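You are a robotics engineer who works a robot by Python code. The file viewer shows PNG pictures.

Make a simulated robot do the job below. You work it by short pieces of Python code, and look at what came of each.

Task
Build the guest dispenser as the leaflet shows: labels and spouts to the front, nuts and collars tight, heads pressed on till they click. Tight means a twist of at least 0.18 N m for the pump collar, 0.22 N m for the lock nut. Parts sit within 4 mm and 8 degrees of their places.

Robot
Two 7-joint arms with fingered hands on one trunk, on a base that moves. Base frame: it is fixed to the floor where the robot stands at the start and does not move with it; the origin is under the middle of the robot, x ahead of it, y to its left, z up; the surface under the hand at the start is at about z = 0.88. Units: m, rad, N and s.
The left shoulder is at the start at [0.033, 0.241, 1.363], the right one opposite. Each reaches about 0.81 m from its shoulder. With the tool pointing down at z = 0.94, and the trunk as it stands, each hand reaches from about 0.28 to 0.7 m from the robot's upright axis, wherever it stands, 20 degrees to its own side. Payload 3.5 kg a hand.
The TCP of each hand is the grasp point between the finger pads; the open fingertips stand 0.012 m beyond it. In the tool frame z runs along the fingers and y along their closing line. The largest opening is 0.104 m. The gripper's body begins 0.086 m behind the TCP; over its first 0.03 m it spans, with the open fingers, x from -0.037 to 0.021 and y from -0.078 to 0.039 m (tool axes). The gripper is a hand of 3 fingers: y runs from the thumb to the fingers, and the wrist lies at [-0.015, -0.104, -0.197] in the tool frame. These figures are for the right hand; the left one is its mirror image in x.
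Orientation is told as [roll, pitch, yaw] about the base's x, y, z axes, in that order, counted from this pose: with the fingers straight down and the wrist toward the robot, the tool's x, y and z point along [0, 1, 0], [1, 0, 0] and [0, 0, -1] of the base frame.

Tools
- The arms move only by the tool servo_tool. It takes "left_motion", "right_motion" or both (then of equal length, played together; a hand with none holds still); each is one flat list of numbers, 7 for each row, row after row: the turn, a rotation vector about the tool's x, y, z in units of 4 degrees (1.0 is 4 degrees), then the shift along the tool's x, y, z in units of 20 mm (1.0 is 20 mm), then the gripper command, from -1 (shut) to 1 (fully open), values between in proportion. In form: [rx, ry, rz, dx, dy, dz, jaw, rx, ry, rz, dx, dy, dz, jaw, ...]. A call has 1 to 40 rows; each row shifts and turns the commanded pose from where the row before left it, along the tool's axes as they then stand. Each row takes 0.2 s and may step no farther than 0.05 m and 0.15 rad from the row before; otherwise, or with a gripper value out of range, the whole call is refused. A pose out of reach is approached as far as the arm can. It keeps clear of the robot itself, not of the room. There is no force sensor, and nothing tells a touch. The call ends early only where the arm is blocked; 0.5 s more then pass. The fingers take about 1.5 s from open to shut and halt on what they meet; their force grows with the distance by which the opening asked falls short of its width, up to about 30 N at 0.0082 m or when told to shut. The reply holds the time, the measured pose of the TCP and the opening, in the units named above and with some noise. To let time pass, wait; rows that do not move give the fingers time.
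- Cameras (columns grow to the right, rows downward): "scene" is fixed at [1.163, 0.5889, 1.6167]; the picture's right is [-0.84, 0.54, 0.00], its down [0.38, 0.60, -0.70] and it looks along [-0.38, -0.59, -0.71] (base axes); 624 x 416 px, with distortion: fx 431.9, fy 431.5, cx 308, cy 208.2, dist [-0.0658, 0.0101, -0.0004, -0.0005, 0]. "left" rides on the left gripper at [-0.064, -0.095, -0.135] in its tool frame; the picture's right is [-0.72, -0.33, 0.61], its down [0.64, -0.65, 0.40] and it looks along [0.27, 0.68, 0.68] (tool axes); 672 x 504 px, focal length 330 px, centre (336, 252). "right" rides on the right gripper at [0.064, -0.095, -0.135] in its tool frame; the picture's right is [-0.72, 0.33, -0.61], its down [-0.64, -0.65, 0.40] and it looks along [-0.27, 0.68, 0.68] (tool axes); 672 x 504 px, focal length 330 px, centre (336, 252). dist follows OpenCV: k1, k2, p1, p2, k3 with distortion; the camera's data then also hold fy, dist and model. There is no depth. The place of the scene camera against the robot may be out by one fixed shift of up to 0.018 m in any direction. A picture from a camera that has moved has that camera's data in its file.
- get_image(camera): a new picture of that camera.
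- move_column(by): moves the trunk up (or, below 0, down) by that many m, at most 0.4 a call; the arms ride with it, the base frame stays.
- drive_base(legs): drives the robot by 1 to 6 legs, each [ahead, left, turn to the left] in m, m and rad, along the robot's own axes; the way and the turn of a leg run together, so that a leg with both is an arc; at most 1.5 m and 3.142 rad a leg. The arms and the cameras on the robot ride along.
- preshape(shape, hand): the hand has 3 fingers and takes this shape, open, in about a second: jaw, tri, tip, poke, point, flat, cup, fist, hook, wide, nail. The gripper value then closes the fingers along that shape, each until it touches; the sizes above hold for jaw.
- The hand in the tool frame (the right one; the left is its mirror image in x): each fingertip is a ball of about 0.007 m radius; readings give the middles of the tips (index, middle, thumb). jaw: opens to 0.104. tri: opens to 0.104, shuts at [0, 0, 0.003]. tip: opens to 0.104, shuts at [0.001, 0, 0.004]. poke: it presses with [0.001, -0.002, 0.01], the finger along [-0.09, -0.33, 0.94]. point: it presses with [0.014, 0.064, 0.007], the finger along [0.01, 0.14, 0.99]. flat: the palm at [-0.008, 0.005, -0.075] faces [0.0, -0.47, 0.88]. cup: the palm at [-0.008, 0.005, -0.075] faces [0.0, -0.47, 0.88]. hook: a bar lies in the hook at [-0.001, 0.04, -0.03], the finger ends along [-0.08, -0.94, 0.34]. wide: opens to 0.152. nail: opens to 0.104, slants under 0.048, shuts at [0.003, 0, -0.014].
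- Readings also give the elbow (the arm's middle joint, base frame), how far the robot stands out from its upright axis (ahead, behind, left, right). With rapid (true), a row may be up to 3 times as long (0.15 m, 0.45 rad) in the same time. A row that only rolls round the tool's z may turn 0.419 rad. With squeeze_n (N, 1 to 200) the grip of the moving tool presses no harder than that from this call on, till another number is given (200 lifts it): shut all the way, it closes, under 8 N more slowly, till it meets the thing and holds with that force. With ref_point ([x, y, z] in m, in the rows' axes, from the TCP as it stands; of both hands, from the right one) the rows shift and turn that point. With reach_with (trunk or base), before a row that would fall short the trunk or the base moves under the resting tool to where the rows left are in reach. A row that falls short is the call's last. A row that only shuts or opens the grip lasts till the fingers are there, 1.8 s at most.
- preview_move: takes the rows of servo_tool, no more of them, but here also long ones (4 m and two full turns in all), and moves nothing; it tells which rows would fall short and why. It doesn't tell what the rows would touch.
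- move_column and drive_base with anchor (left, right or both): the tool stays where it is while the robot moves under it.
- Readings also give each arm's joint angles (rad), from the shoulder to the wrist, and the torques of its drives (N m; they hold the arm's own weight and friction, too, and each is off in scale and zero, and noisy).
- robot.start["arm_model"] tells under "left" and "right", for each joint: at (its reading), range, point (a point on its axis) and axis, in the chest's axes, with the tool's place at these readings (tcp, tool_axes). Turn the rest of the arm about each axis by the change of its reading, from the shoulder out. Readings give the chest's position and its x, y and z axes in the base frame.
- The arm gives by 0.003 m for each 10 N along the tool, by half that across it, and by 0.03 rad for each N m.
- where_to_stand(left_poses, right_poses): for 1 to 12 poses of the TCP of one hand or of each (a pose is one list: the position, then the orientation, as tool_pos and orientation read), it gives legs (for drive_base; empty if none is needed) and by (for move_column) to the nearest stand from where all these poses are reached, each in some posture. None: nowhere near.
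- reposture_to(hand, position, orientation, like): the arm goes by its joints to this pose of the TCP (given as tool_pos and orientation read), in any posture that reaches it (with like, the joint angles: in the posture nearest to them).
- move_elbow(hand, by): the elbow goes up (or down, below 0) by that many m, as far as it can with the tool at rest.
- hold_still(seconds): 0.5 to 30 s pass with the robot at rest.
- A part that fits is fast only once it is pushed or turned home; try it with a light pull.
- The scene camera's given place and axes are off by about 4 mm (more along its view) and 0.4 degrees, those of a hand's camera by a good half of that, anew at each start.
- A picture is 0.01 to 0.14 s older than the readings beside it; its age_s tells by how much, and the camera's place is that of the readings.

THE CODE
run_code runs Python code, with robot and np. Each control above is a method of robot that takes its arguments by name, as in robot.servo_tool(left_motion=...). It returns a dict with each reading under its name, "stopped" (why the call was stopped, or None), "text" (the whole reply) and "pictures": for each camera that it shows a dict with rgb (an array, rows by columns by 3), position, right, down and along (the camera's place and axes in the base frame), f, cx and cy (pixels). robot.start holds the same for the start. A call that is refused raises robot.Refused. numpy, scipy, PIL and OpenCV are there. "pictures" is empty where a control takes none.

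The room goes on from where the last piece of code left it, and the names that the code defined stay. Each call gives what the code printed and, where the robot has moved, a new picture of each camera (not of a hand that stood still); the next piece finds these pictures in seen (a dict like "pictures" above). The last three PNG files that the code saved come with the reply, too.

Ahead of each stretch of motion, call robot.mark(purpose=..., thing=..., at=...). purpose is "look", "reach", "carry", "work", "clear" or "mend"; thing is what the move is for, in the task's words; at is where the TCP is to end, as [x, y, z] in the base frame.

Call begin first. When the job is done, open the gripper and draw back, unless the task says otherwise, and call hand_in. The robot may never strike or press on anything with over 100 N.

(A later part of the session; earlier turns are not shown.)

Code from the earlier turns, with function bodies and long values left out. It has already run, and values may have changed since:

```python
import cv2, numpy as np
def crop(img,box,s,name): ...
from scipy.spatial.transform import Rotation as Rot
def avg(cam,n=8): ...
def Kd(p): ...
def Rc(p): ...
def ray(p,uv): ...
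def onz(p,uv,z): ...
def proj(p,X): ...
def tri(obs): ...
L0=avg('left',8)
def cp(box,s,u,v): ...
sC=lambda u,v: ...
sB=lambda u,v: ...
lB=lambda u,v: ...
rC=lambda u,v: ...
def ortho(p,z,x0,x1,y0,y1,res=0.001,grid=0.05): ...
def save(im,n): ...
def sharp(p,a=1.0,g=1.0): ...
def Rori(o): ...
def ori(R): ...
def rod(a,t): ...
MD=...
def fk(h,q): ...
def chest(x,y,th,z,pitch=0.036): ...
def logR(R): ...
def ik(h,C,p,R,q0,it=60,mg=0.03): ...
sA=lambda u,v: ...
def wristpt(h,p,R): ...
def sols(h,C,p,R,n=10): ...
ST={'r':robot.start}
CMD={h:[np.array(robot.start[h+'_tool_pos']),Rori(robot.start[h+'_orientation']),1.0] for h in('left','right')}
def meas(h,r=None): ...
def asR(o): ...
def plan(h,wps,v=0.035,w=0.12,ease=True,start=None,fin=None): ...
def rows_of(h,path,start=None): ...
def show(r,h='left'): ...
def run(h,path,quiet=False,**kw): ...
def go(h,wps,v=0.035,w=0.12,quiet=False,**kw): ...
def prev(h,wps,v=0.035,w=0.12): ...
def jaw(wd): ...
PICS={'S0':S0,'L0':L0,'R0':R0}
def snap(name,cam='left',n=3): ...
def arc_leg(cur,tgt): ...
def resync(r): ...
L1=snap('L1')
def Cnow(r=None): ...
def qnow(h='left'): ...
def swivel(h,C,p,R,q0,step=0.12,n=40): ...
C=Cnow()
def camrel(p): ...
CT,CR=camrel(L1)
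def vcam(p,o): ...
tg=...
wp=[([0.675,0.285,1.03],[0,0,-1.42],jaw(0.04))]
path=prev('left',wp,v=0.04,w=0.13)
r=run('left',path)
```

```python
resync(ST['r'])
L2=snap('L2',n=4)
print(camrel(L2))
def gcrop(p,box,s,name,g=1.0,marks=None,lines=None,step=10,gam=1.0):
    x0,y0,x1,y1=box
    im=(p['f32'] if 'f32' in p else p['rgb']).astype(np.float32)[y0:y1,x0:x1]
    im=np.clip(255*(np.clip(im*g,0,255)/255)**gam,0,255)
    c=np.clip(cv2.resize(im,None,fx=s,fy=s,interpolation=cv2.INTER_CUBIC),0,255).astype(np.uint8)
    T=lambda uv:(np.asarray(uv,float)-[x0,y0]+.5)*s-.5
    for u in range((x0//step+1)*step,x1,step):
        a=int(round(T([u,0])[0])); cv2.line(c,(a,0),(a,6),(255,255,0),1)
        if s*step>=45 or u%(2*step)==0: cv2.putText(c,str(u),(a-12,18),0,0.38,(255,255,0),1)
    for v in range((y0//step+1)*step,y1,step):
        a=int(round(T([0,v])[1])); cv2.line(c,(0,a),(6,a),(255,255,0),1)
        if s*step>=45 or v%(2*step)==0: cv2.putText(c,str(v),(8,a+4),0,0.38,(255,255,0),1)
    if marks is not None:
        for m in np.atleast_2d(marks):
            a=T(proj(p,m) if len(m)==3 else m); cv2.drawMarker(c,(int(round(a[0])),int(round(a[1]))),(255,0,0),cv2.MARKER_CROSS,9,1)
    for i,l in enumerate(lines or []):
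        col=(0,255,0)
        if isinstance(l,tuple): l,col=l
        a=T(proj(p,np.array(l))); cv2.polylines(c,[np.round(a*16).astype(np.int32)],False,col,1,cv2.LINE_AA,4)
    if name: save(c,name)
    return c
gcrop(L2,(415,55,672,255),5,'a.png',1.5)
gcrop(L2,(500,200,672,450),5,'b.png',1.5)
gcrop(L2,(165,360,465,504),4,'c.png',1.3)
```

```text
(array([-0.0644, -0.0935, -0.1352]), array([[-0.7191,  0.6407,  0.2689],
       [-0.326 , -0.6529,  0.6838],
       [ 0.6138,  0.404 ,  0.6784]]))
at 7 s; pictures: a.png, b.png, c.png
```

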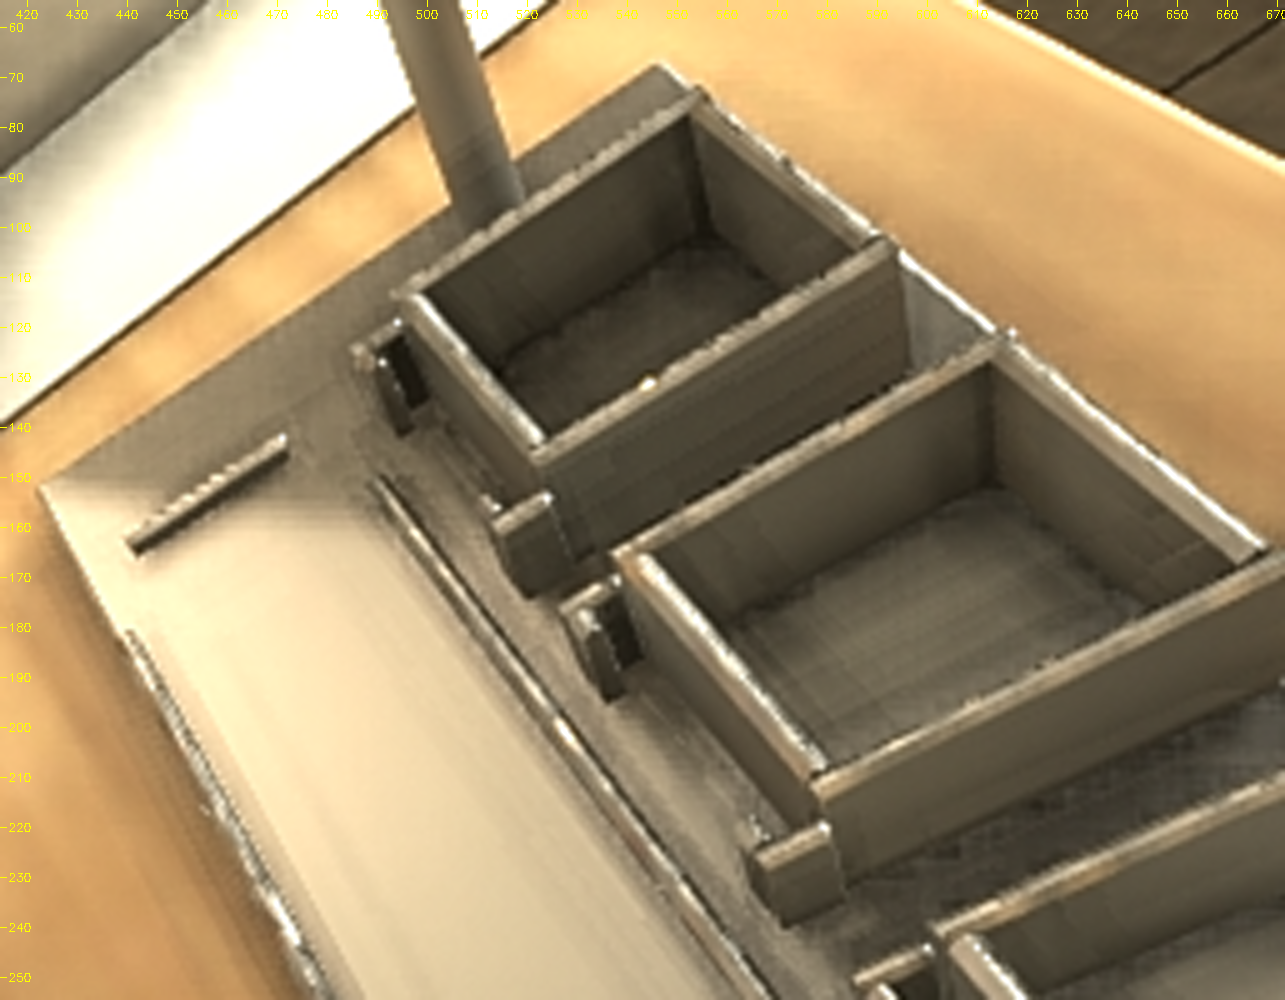

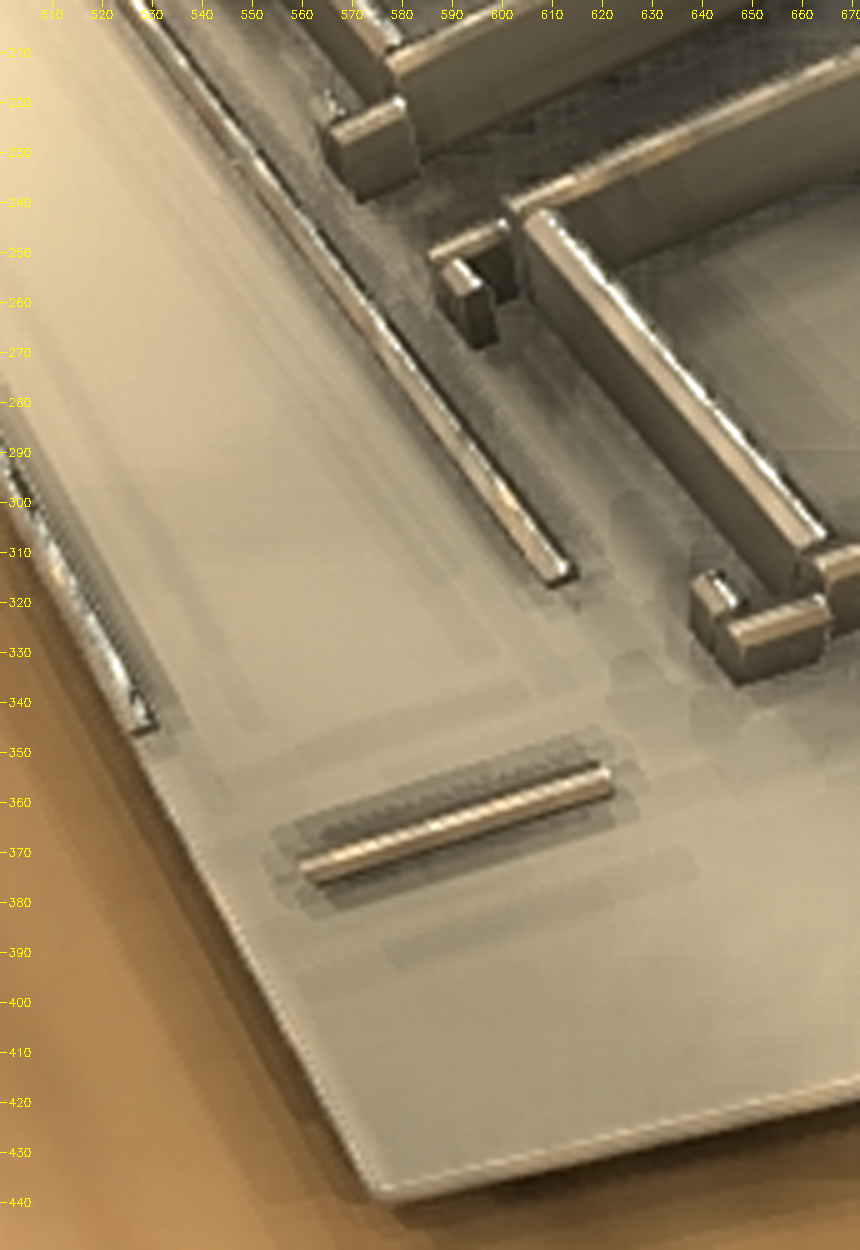

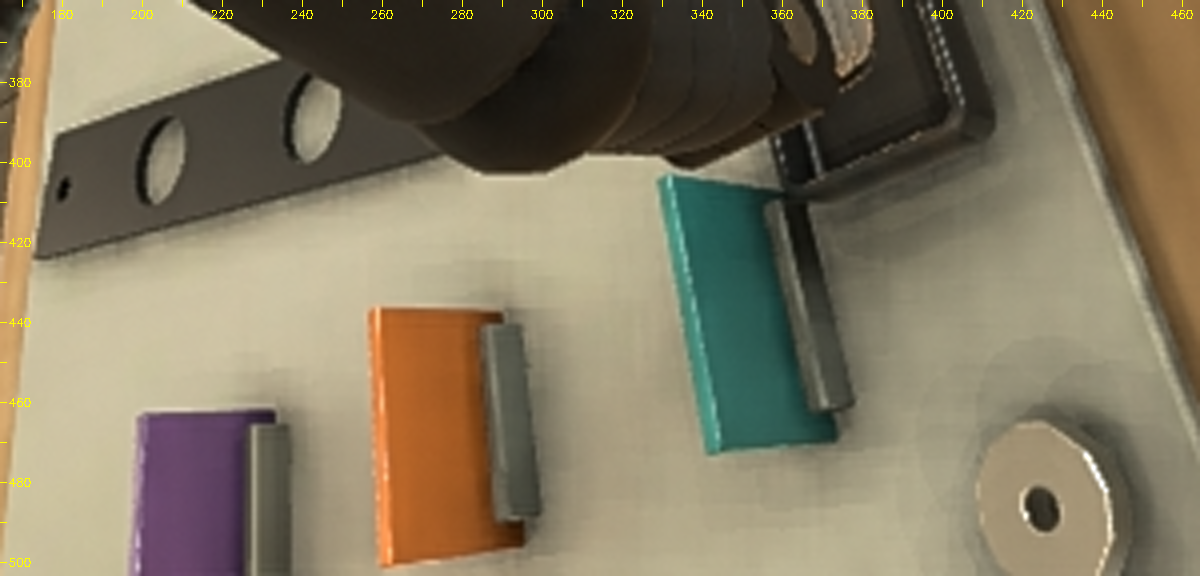

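```python
from scipy.optimize import least_squares
l1a=lambda u,v:cp((440,300),5,u,v); l1b=lambda u,v:cp((240,40),4,u,v)
l2a=lambda u,v:cp((415,55),5,u,v); l2b=lambda u,v:cp((500,200),5,u,v); l2c=lambda u,v:cp((165,360),4,u,v)
sP=lambda u,v:cp((295,275),8,u,v); sF=lambda u,v:cp((380,130),7,u,v)
OBS={
'FR':{'S0':sF(22,487),'L0':lB(742,563),'L1':l1a(270,133),'L2':l2a(38,487),'R0':rC(410,556)},
'FL':{'S0':sF(624,1105),'L0':lB(252,920),'L2':l2b(378,1197)},
'BR':{'L0':lB(977,790),'L1':l1a(1150,298),'L2':l2a(657,63),'R0':rC(38,777)},
'studR':{'S0':sF(345,120),'L0':lB(777,540),'L1':l1a(783,132),'R0':rC(128,401)},
'barh1':{'S0':sP(572,70),'L0':lB(297,593),'R0':rC(382,89),'L1':np.array([329.,436])},
'barh2':{'S0':sC(147,600),'L0':lB(224,370),'R0':rC(744,69),'L2':l2c(63,188)},
'nut1':{'S0':sC(217,416),'L0':lB(360,316),'R0':rC(786,213)},
'nut2':{'S0':sP(1113,277),'L2':l2c(1040,508)},
'sh1':{'S0':sB(867,301),'L0':lB(696,68),'R0':rC(895,428),'L1':l1b(537,639),'L2':np.array([267.5,98.5]),'R1':np.array([8.,143])},
'sh2':{'S0':sB(764,204),'R0':rC(1048,579),'L1':l1b(604,392),'L2':np.array([263.,69]),'R1':np.array([101.,196])},
'sh3':{'S0':sB(672,119),'L1':l1b(661,175),'L2':np.array([260.,46])},
'tealtop':{'S0':sB(340,175),'L1':l1b(335,240),'L2':np.array([198.,106]),'R1':np.array([177.,164])},
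'purtop':{'S0':sB(388,405),'R0':rC(1116,320),'L1':l1b(128,598),'R1':np.array([74.,73])},
'ortop':{'S0':sB(370,538),'L0':lB(386,12),'R0':rC(1047,200),'R1':np.array([36.,30])},
'trRnl':{'S0':sB(1012,563),'L0':lB(717,440),'L1':l1b(820,1015),'L2':np.array([372.,172])},
'trLnr':{'L0':lB(611,483),'L1':np.array([421.,324]),'L2':np.array([363.,206])},
'col1':{'S0':sB(738,597),'R0':rC(808,443),'L1':l1b(482,884)},
}
CAL={'left':np.zeros(6),'right':np.zeros(6),'scene':np.zeros(6)}; PP={}
def camof(n): return 'scene' if n[0]=='S' else('left' if n[0]=='L' else 'right')
def corr(p,c,d=None):
    M=Rc(p); U,_,Vt=np.linalg.svd(M); M=U@Vt
    x=c if d is None else c+d
    q={k:v for k,v in p.items()}; q['position']=p['position']+M@x[:3]; M=M@Rot.from_rotvec(x[3:]).as_matrix()
    q['right'],q['down'],q['along']=M.T; return q
def cam(n): return corr(PICS[n],CAL[camof(n)],PP.get(n))
LM={}
def BA(sp=0.0003,sr=0.0008,verbose=True):
    names=list(OBS); pics=sorted({n for o in OBS.values() for n in o if n[0]!='S'})
    X0=np.array([LM[k] if k in LM else tri([(cam(n),uv) for n,uv in OBS[k].items()])[0] for k in names])
    x0=np.r_[CAL['left'],CAL['right'],CAL['scene'],np.concatenate([PP.get(n,np.zeros(6)) for n in pics]),X0.ravel()]
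    allp=sorted({n for o in OBS.values() for n in o})
    idx={n:[i for i,k in enumerate(names) if n in OBS[k]] for n in allp}; uvs={n:np.array([OBS[names[i]][n] for i in idx[n]]) for n in allp}
    def un(x): return {'left':x[:6],'right':x[6:12],'scene':x[12:18]},{n:x[18+6*i:24+6*i] for i,n in enumerate(pics)},x[18+6*len(pics):].reshape(-1,3)
    def f(x):
        c,pp,X=un(x); r=[]
        for n in allp: r.append(((proj(corr(PICS[n],c[camof(n)],pp.get(n)),X[idx[n]])-uvs[n])/0.4).ravel())
        for h in('left','right'): r.append(c[h]/np.array([.002]*3+[.004]*3))
        r.append(c['scene']/np.array([.01]*3+[.007]*3))
        for n in pics: r.append(pp[n]/np.array([sp]*3+[sr]*3))
        return np.concatenate(r)
    s=least_squares(f,x0,loss='soft_l1',f_scale=2.0,x_scale=0.001); c,pp,X=un(s.x)
    CAL.update(c);PP.update(pp);LM.update(dict(zip(names,X)))
    sd=np.sqrt(np.diag(np.linalg.inv(s.jac.T@s.jac)))
    for i,h in enumerate(('left','right','scene')): print(h,np.round(c[h]*1e3,1),'sd',np.round(sd[6*i:6*i+6]*1e3,1))
    print('cost',s.cost)
    if verbose:
        for n in pics: print(n,np.round(pp[n]*1e3,1))
        for k in names: print(k,LM[k],{n:np.round(proj(cam(n),LM[k])-uv,1).tolist() for n,uv in OBS[k].items()})
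BA()
def montage(items,name,hw=12,s=8,cols=7,g=1.3):
    tiles=[]
    for lab,n,uv,X in items:
        p=PICS[n];im=(p['f32'] if 'f32' in p else p['rgb']).astype(np.float32)
        N=2*hw*s; gx=(np.arange(N)-N/2)/s
        mx,my=np.meshgrid(uv[0]+gx,uv[1]+gx)
        t=cv2.remap(im,mx.astype(np.float32),my.astype(np.float32),cv2.INTER_CUBIC)
        t=np.clip(t*min(3,230/max(1,np.percentile(t,98))),0,255).astype(np.uint8)
        c=N//2
        for a,b in(((c-14,c),(c-5,c)),((c+5,c),(c+14,c)),((c,c-14),(c,c-5)),((c,c+5),(c,c+14))): cv2.line(t,a,b,(255,0,0),1)
        t[c,c]=(255,0,0)
        if X is not None:
            d=(proj(cam(n),X)-uv)*s+c; cv2.circle(t,(int(round(d[0])),int(round(d[1]))),2,(0,255,0),-1)
        cv2.putText(t,lab+' '+n,(2,12),0,0.42,(255,255,0),1); t[-1]=0;t[:,-1]=0; tiles.append(t)
    while len(tiles)%cols: tiles.append(np.zeros_like(tiles[0]))
    save(np.vstack([np.hstack(tiles[i:i+cols]) for i in range(0,len(tiles),cols)]),name)
it=[(k,n,uv,LM[k]) for k,o in OBS.items() for n,uv in o.items()]
montage(it[:35],'a.png'); montage(it[35:],'b.png')
```

```text
left [ 2.7 -0.1 -2.5 -1.   3.3  2.3] sd [1.4 1.2 1.4 1.8 2.5 2. ]
right [  3.3   1.3  -2.5 -12.5  -3.3   5.2] sd [1.5 1.3 1.4 2.8 2.3 2.3]
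scene [  2.5  -2.  -12.3  -4.    3.1   8.7] sd [4.6 4.3 3.  3.9 4.3 2.9]
cost 1606.3321780162983
L0 [-0.2  0.  -0.1  0.1 -0.2  0.1]
L1 [ 0.  -0.5 -0.2  1.6  0.2  1. ]
L2 [ 0.2  0.5  0.2 -1.9  0.1 -1.1]
R0 [ 0.4  0.5  0.4 -0.3  1.2 -1.4]
R1 [-0.3 -0.5 -0.5  0.1 -1.4  1.9]
FR [0.5987 0.0601 0.8854] {'S0': [0.4, -0.1], 'L0': [-0.2, -0.5], 'L1': [0.5, -0.1], 'L2': [0.0, 0.5], 'R0': [0.0, -0.0]}
FL [0.6209 0.3588 0.8853] {'S0': [-0.4, 0.8], 'L0': [-1.2, 0.3], 'L2': [0.1, -0.3]}
BR [0.458  0.0709 0.8849] {'L0': [0.3, -0.4], 'L1': [0.1, 0.1], 'L2': [1.2, 0.2], 'R0': [0.5, -0.5]}
studR [0.4988 0.0822 1.0218] {'S0': [0.7, -1.1], 'L0': [-1.3, 0.2], 'L1': [0.1, -0.1], 'R0': [0.2, 0.5]}
barh1 [0.7905 0.2353 0.8899] {'S0': [0.3, 0.1], 'L0': [0.3, -0.1], 'R0': [-0.4, 0.2], 'L1': [-0.7, -0.2]}
barh2 [1.0576 0.1859 0.8896] {'S0': [-0.3, 0.1], 'L0': [-0.1, -0.4], 'R0': [-0.3, -0.5], 'L2': [0.4, -0.2]}
nut1 [0.9531 0.0906 0.8985] {'S0': [0.0, -0.0], 'L0': [-0.1, -0.0], 'R0': [-0.0, 0.1]}
nut2 [0.7239 0.3591 0.8991] {'S0': [-0.1, -0.1], 'L2': [0.0, 0.0]}
sh1 [ 0.7354 -0.0719  0.9859] {'S0': [-16.0, 8.1], 'L0': [10.3, -0.3], 'R0': [9.3, 17.6], 'L1': [-1.0, -2.6], 'L2': [0.6, 21.1], 'R1': [-64.9, -30.2]}
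sh2 [ 0.7343 -0.2032  0.9833] {'S0': [-23.2, 0.9], 'R0': [22.3, 30.9], 'L1': [3.1, -17.5], 'L2': [-0.3, 11.8], 'R1': [-18.0, -3.6]}
sh3 [ 0.7044 -0.2289  1.0137] {'S0': [-0.4, -0.6], 'L1': [0.5, 0.6], 'L2': [-0.4, -0.1]}
tealtop [ 0.8689 -0.2677  1.0171] {'S0': [0.3, 0.4], 'L1': [0.4, 0.3], 'L2': [-2.0, -0.2], 'R1': [0.2, 0.2]}
purtop [ 0.9235 -0.0947  1.0203] {'S0': [1.0, -0.4], 'R0': [-1.5, -0.6], 'L1': [-0.2, 0.3], 'R1': [1.6, 0.4]}
ortop [ 0.966  -0.0233  1.0208] {'S0': [0.8, -0.5], 'L0': [-1.0, 0.3], 'R0': [-0.4, -0.6], 'R1': [0.7, 1.0]}
trRnl [0.6649 0.0234 0.8801] {'S0': [0.4, -0.0], 'L0': [0.5, 1.6], 'L1': [-0.2, -0.0], 'L2': [-1.3, -0.1]}
trLnr [0.6922 0.0679 0.8804] {'L0': [0.3, 0.2], 'L1': [-1.4, 0.0], 'L2': [0.4, -0.2]}
col1 [ 0.801  -0.0157  0.9004] {'S0': [-0.4, -0.4], 'R0': [-0.3, 0.0], 'L1': [-0.0, 0.1]}
at 7 s; pictures: a.png, b.png
```

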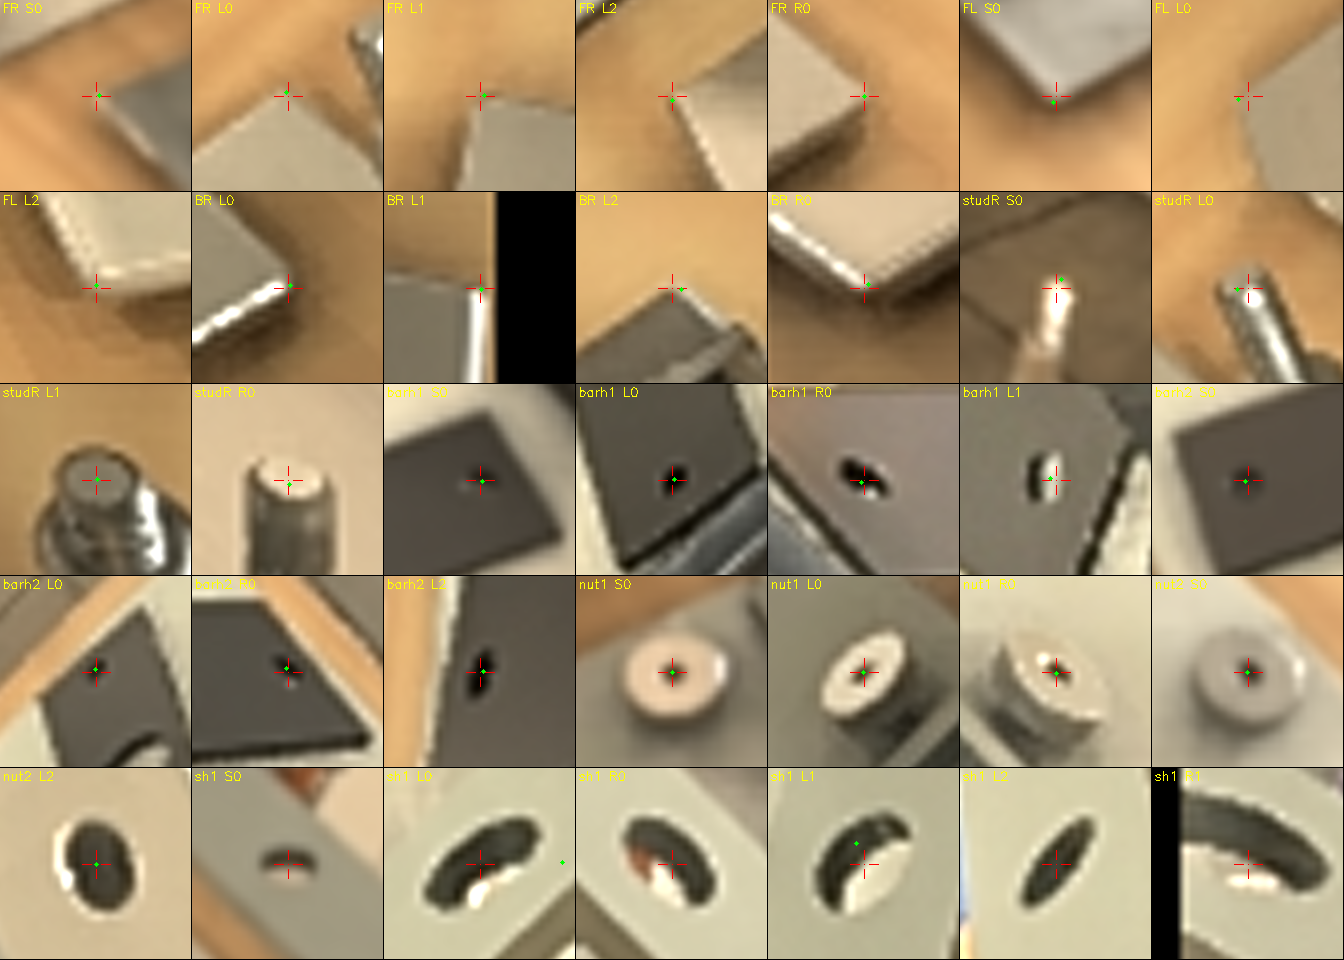

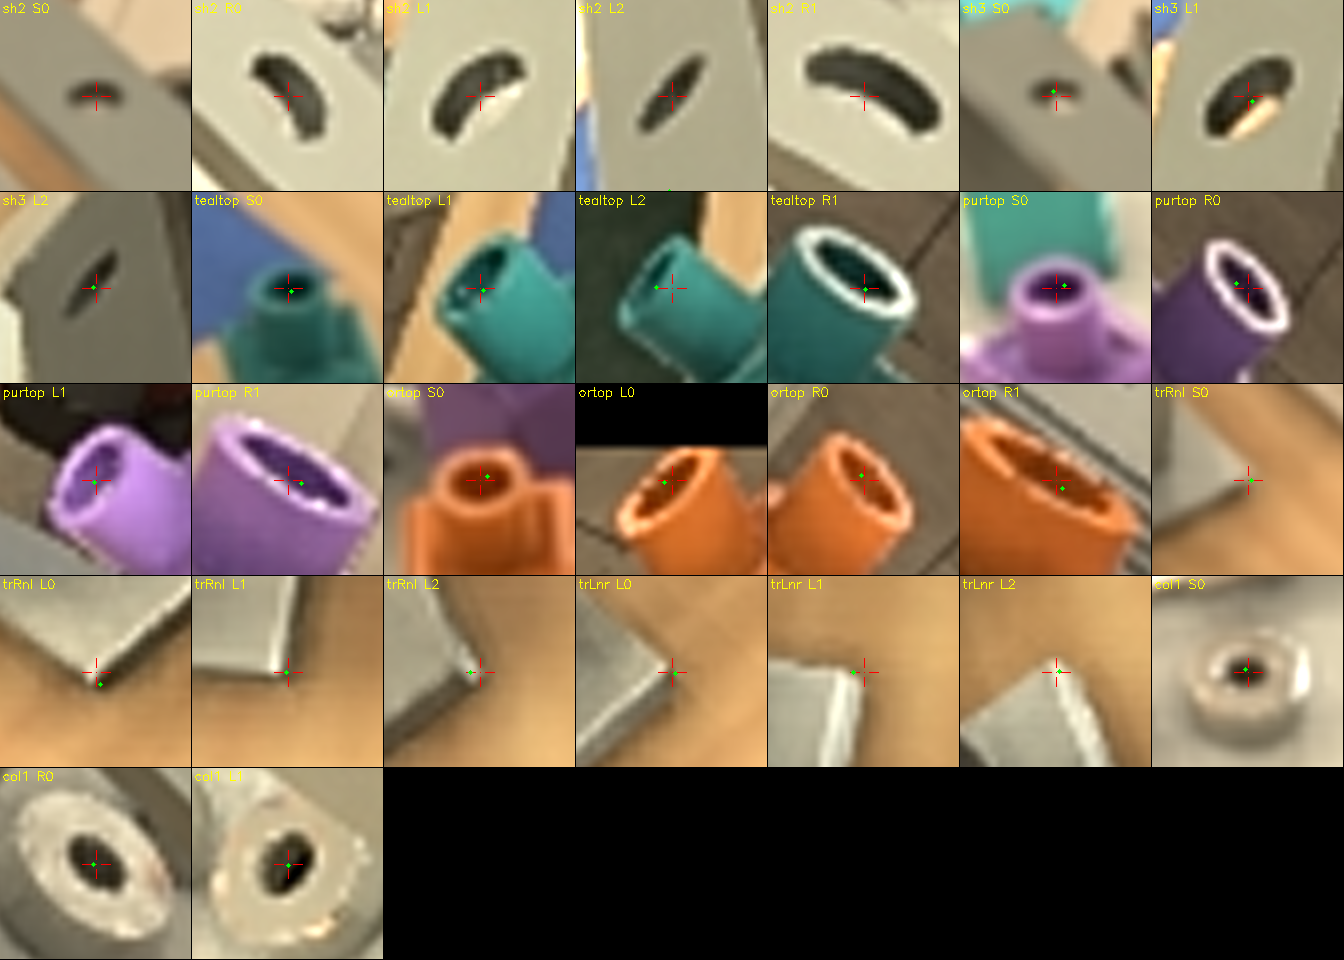

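```python
OBS['sh3']['R1']=OBS['sh2'].pop('R1'); OBS['sh1'].pop('R1'); LM.pop('sh1');LM.pop('sh2')
def adj(d):
    for (k,n),v in d.items(): OBS[k][n]=OBS[k][n]+np.array(v)
adj({('FL','L0'):(-1,.4),('FL','S0'):(-.25,0),('studR','L0'):(-1,-.6),('studR','R0'):(.4,-.4),('barh1','S0'):(-.3,.1),('barh1','L1'):(-1.4,-.4),('barh1','R0'):(0,-.3),('barh2','L2'):(0,.2),('nut2','L2'):(.6,.1),
('sh1','L0'):(.4,-.1),('sh1','R0'):(-.2,-.2),('sh1','L2'):(.1,-.2),('sh1','S0'):(.1,.4),('sh3','R1'):(1.1,-.3),('sh2','S0'):(-.1,.4),('sh2','L2'):(-.1,-.2),('sh3','L2'):(-.6,-.5),
('tealtop','L1'):(-.9,-1.4),('tealtop','L2'):(-2.5,-1.5),('tealtop','R1'):(-1,-2.1),('purtop','L1'):(-.6,-.5),('purtop','R1'):(.9,-1.2),('purtop','S0'):(0,-.2),('ortop','L0'):(-.4,.9),('ortop','R0'):(.5,.1),('ortop','R1'):(-1,-.7),('col1','S0'):(0,-.3)})
OBS.pop('trRnl');OBS.pop('trLnr'); OBS['studR'].pop('S0')
BA()
```

```text
left [ 3.3 -1.5 -2.3 -1.6  1.  -0.3] sd [1.3 1.  1.1 1.7 2.  1.7]
right [ 1.   1.   0.6 -7.1 -0.5  3.5] sd [1.2 1.1 1.1 2.3 1.9 1.8]
scene [ 2.9  3.1 -9.2  4.2  4.9  8.3] sd [4.3 3.8 2.2 3.4 4.2 2.5]
cost 19.10490112211353
L0 [-0.  -0.   0.   0.2 -0.2 -0.2]
L1 [ 0.1 -0.1 -0.   0.2  0.3  0.8]
L2 [ 0.   0.1 -0.1 -0.4 -0.1 -0.6]
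R0 [ 0.1  0.2  0.1 -0.9  0.4 -0. ]
R1 [-0.1 -0.1 -0.1  0.6 -0.4  0.1]
FR [0.5978 0.0604 0.8893] {'S0': [0.1, 0.1], 'L0': [-0.2, -0.3], 'L1': [0.4, 0.1], 'L2': [-0.1, 0.1], 'R0': [0.1, 0.0]}
FL [0.6194 0.357  0.8887] {'S0': [-0.2, 0.3], 'L0': [-0.3, 0.1], 'L2': [0.0, -0.1]}
BR [0.4587 0.0704 0.8887] {'L0': [0.3, -0.5], 'L1': [-0.2, 0.3], 'L2': [0.4, -0.0], 'R0': [0.0, 0.0]}
studR [0.4987 0.0816 1.0248] {'L0': [-0.1, 0.4], 'L1': [0.0, -0.3], 'R0': [0.0, -0.1]}
barh1 [0.7893 0.2349 0.893 ] {'S0': [0.4, 0.0], 'L0': [0.2, -0.1], 'R0': [0.0, 0.2], 'L1': [-0.4, 0.1]}
barh2 [1.0539 0.1865 0.8929] {'S0': [-0.1, -0.0], 'L0': [0.1, -0.2], 'R0': [-0.2, -0.2], 'L2': [0.1, 0.0]}
nut1 [0.9503 0.0918 0.9021] {'S0': [0.1, 0.0], 'L0': [-0.1, 0.2], 'R0': [0.3, 0.1]}
nut2 [0.7218 0.3576 0.9003] {'S0': [-0.1, -0.1], 'L2': [0.0, 0.0]}
sh1 [ 0.7065 -0.0451  1.0179] {'S0': [-0.1, -0.2], 'L0': [0.1, 0.3], 'R0': [-0.1, -0.1], 'L1': [0.0, -0.2], 'L2': [-0.2, 0.0]}
sh2 [ 0.7049 -0.135   1.0178] {'S0': [0.1, -0.1], 'R0': [-0.0, 0.1], 'L1': [-0.1, 0.0], 'L2': [0.0, 0.0]}
sh3 [ 0.7032 -0.2254  1.0177] {'S0': [-0.3, -0.1], 'L1': [0.3, -0.0], 'L2': [-0.0, 0.1], 'R1': [-0.0, -0.1]}
tealtop [ 0.8667 -0.2648  1.0226] {'S0': [0.3, 0.0], 'L1': [0.5, -0.1], 'L2': [-0.4, 0.3], 'R1': [0.1, -0.1]}
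purtop [ 0.923  -0.0943  1.0225] {'S0': [-0.1, 0.0], 'R0': [0.2, 0.1], 'L1': [-0.0, -0.0], 'R1': [-0.2, -0.0]}
ortop [ 0.9652 -0.0225  1.0219] {'S0': [-0.0, 0.1], 'L0': [-0.1, -0.2], 'R0': [-0.0, 0.1], 'R1': [-0.1, -0.0]}
col1 [ 0.7982 -0.014   0.9046] {'S0': [-0.0, -0.1], 'R0': [-0.0, 0.1], 'L1': [-0.1, 0.1]}
at 7 s; pictures: none, as the robot has not moved
```

```python
def ball(p,c,r,n=40):
    v=c-p['position'];v/=np.linalg.norm(v);a=np.cross(v,[0,0,1.]);a/=np.linalg.norm(a);b=np.cross(v,a);t=np.linspace(0,2*np.pi,n)
    return c+r*(np.outer(np.cos(t),a)+np.outer(np.sin(t),b))
def circ(c,r,n=40,R=np.eye(3)):
    t=np.linspace(0,2*np.pi,n); return np.array(c)+r*np.c_[np.cos(t),np.sin(t),0*t]@R.T
t,R=L2['tool']; tips=[t+R@np.array(x) for x in ST['r']['left_fingertips']]; print(ST['r']['left_fingertips'])
c2=cam('L2')
a=gcrop(c2,(265,225,400,405),6,None,1.5,lines=[ball(c2,x,0.007) for x in tips])
b=gcrop(L2,(265,225,400,405),6,None,1.5,lines=[ball(L2,x,0.007) for x in tips])
save(np.hstack([a,b]),'a.png')
def frame(o,yaw): return np.array(o,float),rod([0,0,1],yaw)
def orthoF(p,F,z,x0,x1,y0,y1,res=0.00025,grid=0.01,g=1.4):
    o,R=F; xs=np.arange(x1,x0,-res); ys=np.arange(y1,y0,-res)
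    X,Y=np.meshgrid(xs,ys,indexing='ij'); W=np.c_[X.ravel(),Y.ravel(),np.full(X.size,z)]@R.T+o
    uv=proj(p,W); uv[((W-p['position'])@p['along'])<0.01]=-10; uv=uv.reshape(X.shape+(2,)).astype(np.float32)
    src=(p['f32'] if 'f32' in p else p['rgb']).astype(np.float32)
    im=np.clip(g*cv2.remap(src,uv[...,0],uv[...,1],cv2.INTER_CUBIC),0,255).astype(np.uint8)
    GX=np.arange(np.ceil(x0/grid-1e-6)*grid,x1,grid);GY=np.arange(np.ceil(y0/grid-1e-6)*grid,y1,grid)
    for gx in GX:
        r=int(round((x1-gx)/res)); cv2.line(im,(0,r),(6,r),(255,255,0),1); cv2.putText(im,'%d'%round(gx*1e3),(8,r+4),0,0.35,(255,255,0),1)
        for gy in GY: cv2.circle(im,(int(round((y1-gy)/res)),r),1,(0,255,255),-1)
    for gy in GY:
        c=int(round((y1-gy)/res)); cv2.line(im,(c,0),(c,6),(255,255,0),1); cv2.putText(im,'%d'%round(gy*1e3),(c-10,17),0,0.35,(255,255,0),1)
    return im
d=LM['FL']-LM['FR']; yawF=np.arctan2(-d[0],d[1]); print(yawF,np.linalg.norm(d),np.arctan2(*(LM['FR']-LM['BR'])[[1,0]]))
oF=LM['studR']+0.136*np.array([-np.sin(yawF),np.cos(yawF),0]); oF[2]=0.889; F=frame(oF,yawF); print(oF)
toF=lambda X:(np.array(X)-F[0])@F[1]; frF=lambda x:np.array(x)@F[1].T+F[0]
for k in('FR','FL','BR'): print(k,toF(LM[k]))
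# pocket rim corners / guide tops
for k,o in {'rim front-right of R pocket':[('L1',l1a(612,418)),('L2',l2a(398,293))],'rim back-right':[('L1',l1a(1047,538)),('L2',l2a(702,93)),('L0',lB(822,803))],'rim back-left':[('L1',l1a(1027,908)),('L2',l2a(888,238)),('L0',lB(700,885))],'guide R':[('L1',l1a(565,402)),('L2',l2a(353,350))],'guide L':[('L1',l1a(522,730)),('L2',l2a(497,522))]}.items():
    X,e=tri([(cam(n),uv) for n,uv in o]); print(k,toF(X),e)
```

```text
[[-0.0054, 0.0262, 0.0036], [0.0107, 0.0277, 0.0041], [-0.0006, -0.0264, 0.0036]]
-0.07259450410369396 0.2974265059355997 -0.07194889160283024
[0.5086 0.2172 0.889 ]
FR [ 0.1004 -0.15    0.0003]
FL [ 0.1004  0.1475 -0.0003]
BR [-0.0391 -0.1501 -0.0003]
rim front-right of R pocket [ 0.027  -0.1053  0.0299] [array([1.2, 0.7]), array([-1.2,  0.4])]
rim back-right [-0.0274 -0.1055  0.0289] [array([-0.7, -0.8]), array([-0.6, -0.3]), array([-0.3,  1. ])]
rim back-left [-0.0281 -0.0548  0.0284] [array([ 0.6, -2.1]), array([0.1, 0.2]), array([-1.3,  0.5])]
guide R [ 0.0363 -0.107   0.022 ] [array([-0.1, -0. ]), array([ 0.1, -0. ])]
guide L [ 0.0359 -0.0508  0.0234] [array([0.2, 0.2]), array([-0.2,  0.1])]
at 7 s; pictures: a.png
```

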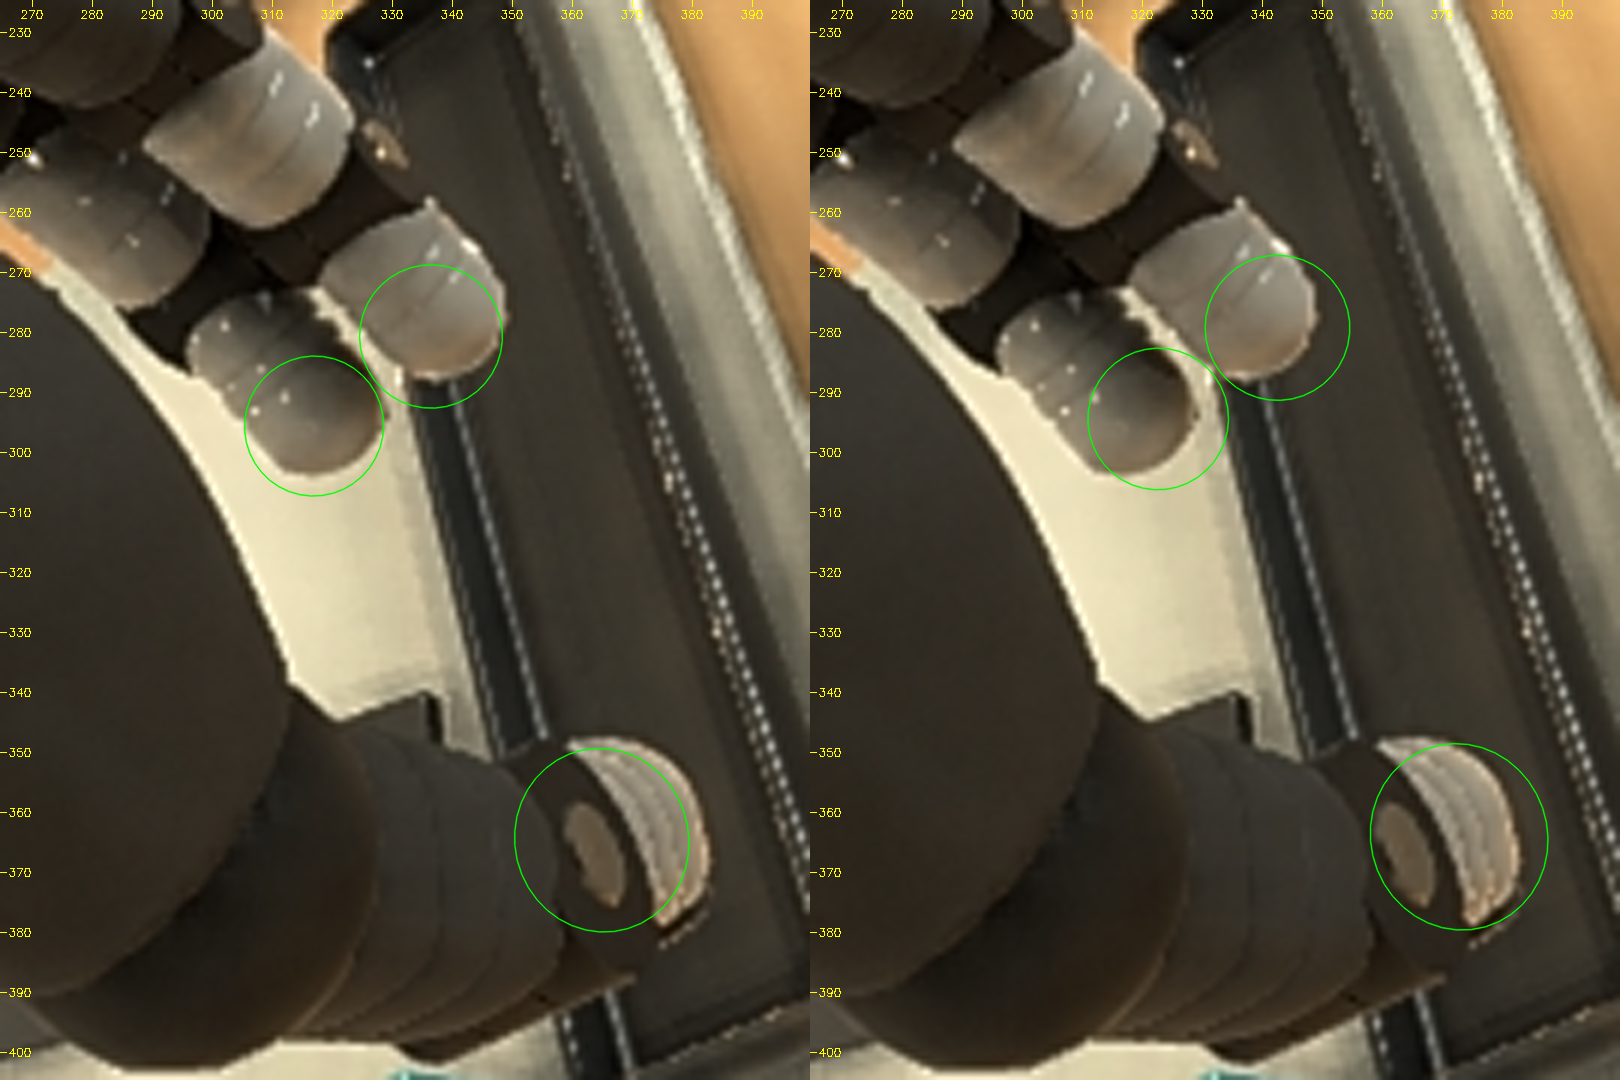

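```python
oF=(LM['FR']+LM['FL'])/2-0.1*np.array([np.cos(yawF),np.sin(yawF),0]); oF[2]=0.889; F=frame(oF,yawF); print(oF,toF(LM['studR']))
a=orthoF(cam('L1'),F,0.022,0.015,0.055,-0.12,0.12,0.00016,0.01,1.6)
b=orthoF(cam('L2'),F,0.022,0.015,0.055,-0.12,0.12,0.00016,0.01,1.6)
c=orthoF(cam('S0'),F,0.022,0.015,0.055,-0.12,0.12,0.00016,0.01,1.6)
save(np.vstack([a,b,c]),'a.png')
a=orthoF(cam('L1'),F,0.030,-0.04,0.04,-0.12,0.12,0.0002,0.01,1.6)
b=orthoF(cam('L2'),F,0.030,-0.04,0.04,-0.12,0.12,0.0002,0.01,1.6)
c=orthoF(cam('L0'),F,0.030,-0.04,0.04,-0.12,0.12,0.0002,0.01,1.6)
save(np.vstack([a,b,c]),'b.png')
for k,o in {'teal R':[('S0',sP(792,92)),('L2',l2c(667,177))],'teal L':[('S0',sP(926,243)),('L2',l2c(712,452))],'or R':[('S0',sP(492,268)),('L2',l2c(375,309)),('L0',lB(171,560))],'or L':[('S0',sP(620,425)),('L2',l2c(386,566)),('L0',lB(123,608))],'pu R':[('S0',sP(162,458)),('L2',l2c(142,415)),('L0',lB(140,495))],'pu L':[('S0',sP(290,632)),('L0',lB(95,538))]}.items():
    X,e=tri([(cam(n),uv) for n,uv in o]); print(k,X,e)
```

```text
[0.5089 0.216  0.889 ] [-0.0004 -0.1347  0.1358]
teal R [0.7674 0.2869 0.9286] [array([0.1, 0.1]), array([-0.1, -0.3])]
teal L [0.7693 0.3361 0.9289] [array([-0.1, -0.1]), array([0.1, 0.3])]
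or R [0.8577 0.2857 0.9295] [array([-0. , -0.2]), array([-0.6,  0.6]), array([0.3, 0.2])]
or L [0.8589 0.3336 0.929 ] [array([-0.2,  0. ]), array([-0.2, -1.1]), array([-0.3,  0.4])]
pu R [0.9478 0.2841 0.9288] [array([ 0.1, -0.1]), array([-0. ,  0.9]), array([ 0.2, -0.2])]
pu L [0.9489 0.3323 0.9295] [array([-0.7, -0.5]), array([-0.2,  0.6])]
at 7 s; pictures: a.png, b.png
```

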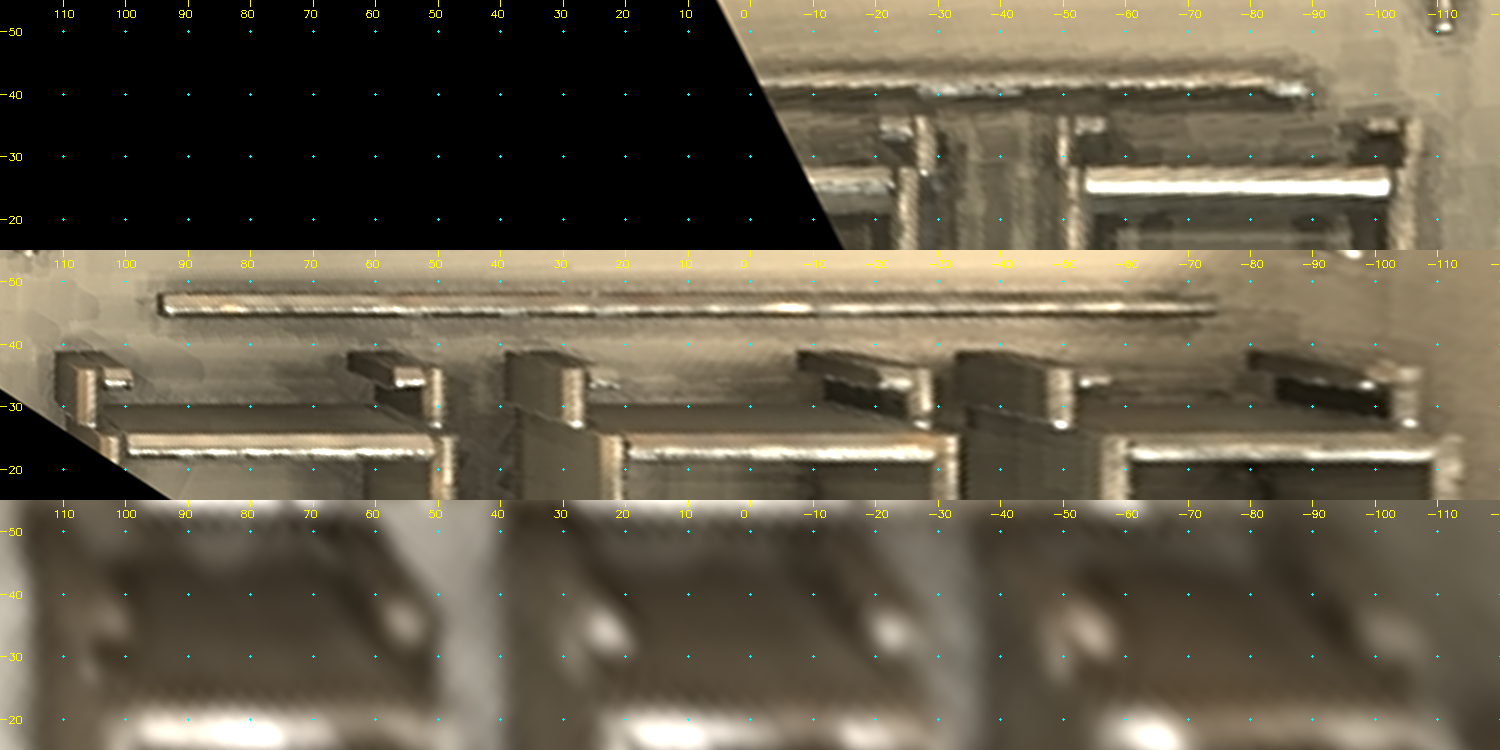

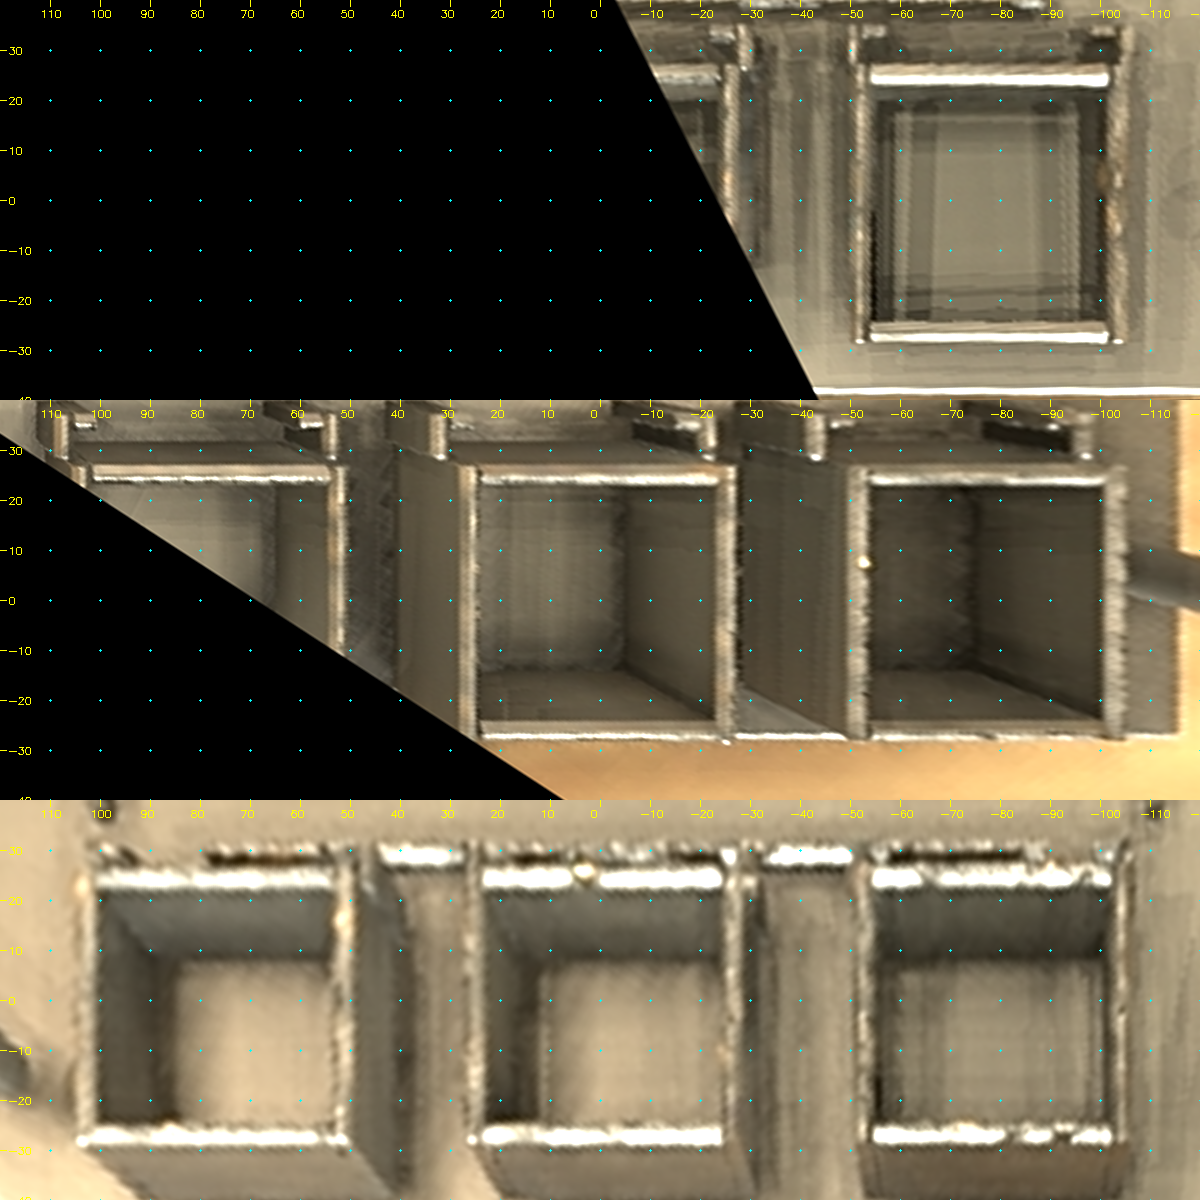

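```python
def sync(h='left'):
    p,R=meas(h); CMD[h][0]=p;CMD[h][1]=R
def boxl(c,R,sz,vis=None):
    c=np.array(c);h=np.array(sz)/2;L=[]
    for z in(-1,1): L.append(c+(np.array([[-1,-1,z],[1,-1,z],[1,1,z],[-1,1,z],[-1,-1,z]])*h)@R.T)
    for a in(-1,1):
        for b in(-1,1): L.append(c+(np.array([[a,b,-1],[a,b,1]])*h)@R.T)
    return L
Rz=lambda a:rod([0,0,1],a)
PL={'teal':np.array([0.7684,0.3115,0.909]),'orange':np.array([0.8583,0.3097,0.909]),'purple':np.array([0.9484,0.3082,0.909])}
wp=[([0.755,0.31,1.0],[0,0,-0.25],jaw(0.03)),([0.7684,0.3115,0.958],[0,0,-0.018],jaw(0.03))]
path=prev('left',wp,v=0.04,w=0.14)
robot.mark(purpose='reach',thing='teal label plate',at=[0.768,0.3115,0.928])
r=run('left',path)
L3=snap('L3'); print(camrel(L3)[0],r['left_fingertips'])
c=cam('L3')
gcrop(c,(250,200,480,430),5,'a.png',1.3,lines=sum([boxl(PL[k],Rz(-0.018),(0.004,0.05,0.04)) for k in PL],[]))
```

```text
12 rows: every row is in reach
left fingertips at the last pose, as now bent (base frame): [[0.793, 0.305, 0.952], [0.794, 0.322, 0.952], [0.741, 0.312, 0.953]]
t 10.2 stop: None | left [0.7677 0.3112 0.9566] [ 0.     0.002 -0.019] w 0.0317 | err mm [-0.7 -0.3 -1.4] mrad [ 0.  2. -1.]
   q [-0.099, 0.531, 0.195, 1.927, 0.105, -1.388, 0.798] tau [4.29, 5.95, 3.2, 4.25, -0.42, 0.54, 0.11] el [0.4696, 0.523, 1.1075] chest [0.1688, 0.2591, 1.3634]
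[-0.0641 -0.0941 -0.1345] [[-0.0056, 0.0217, 0.0042], [0.011, 0.0223, 0.0041], [-0.0001, -0.0233, 0.0031]]
at 10 s; pictures: scene, left, a.png
```

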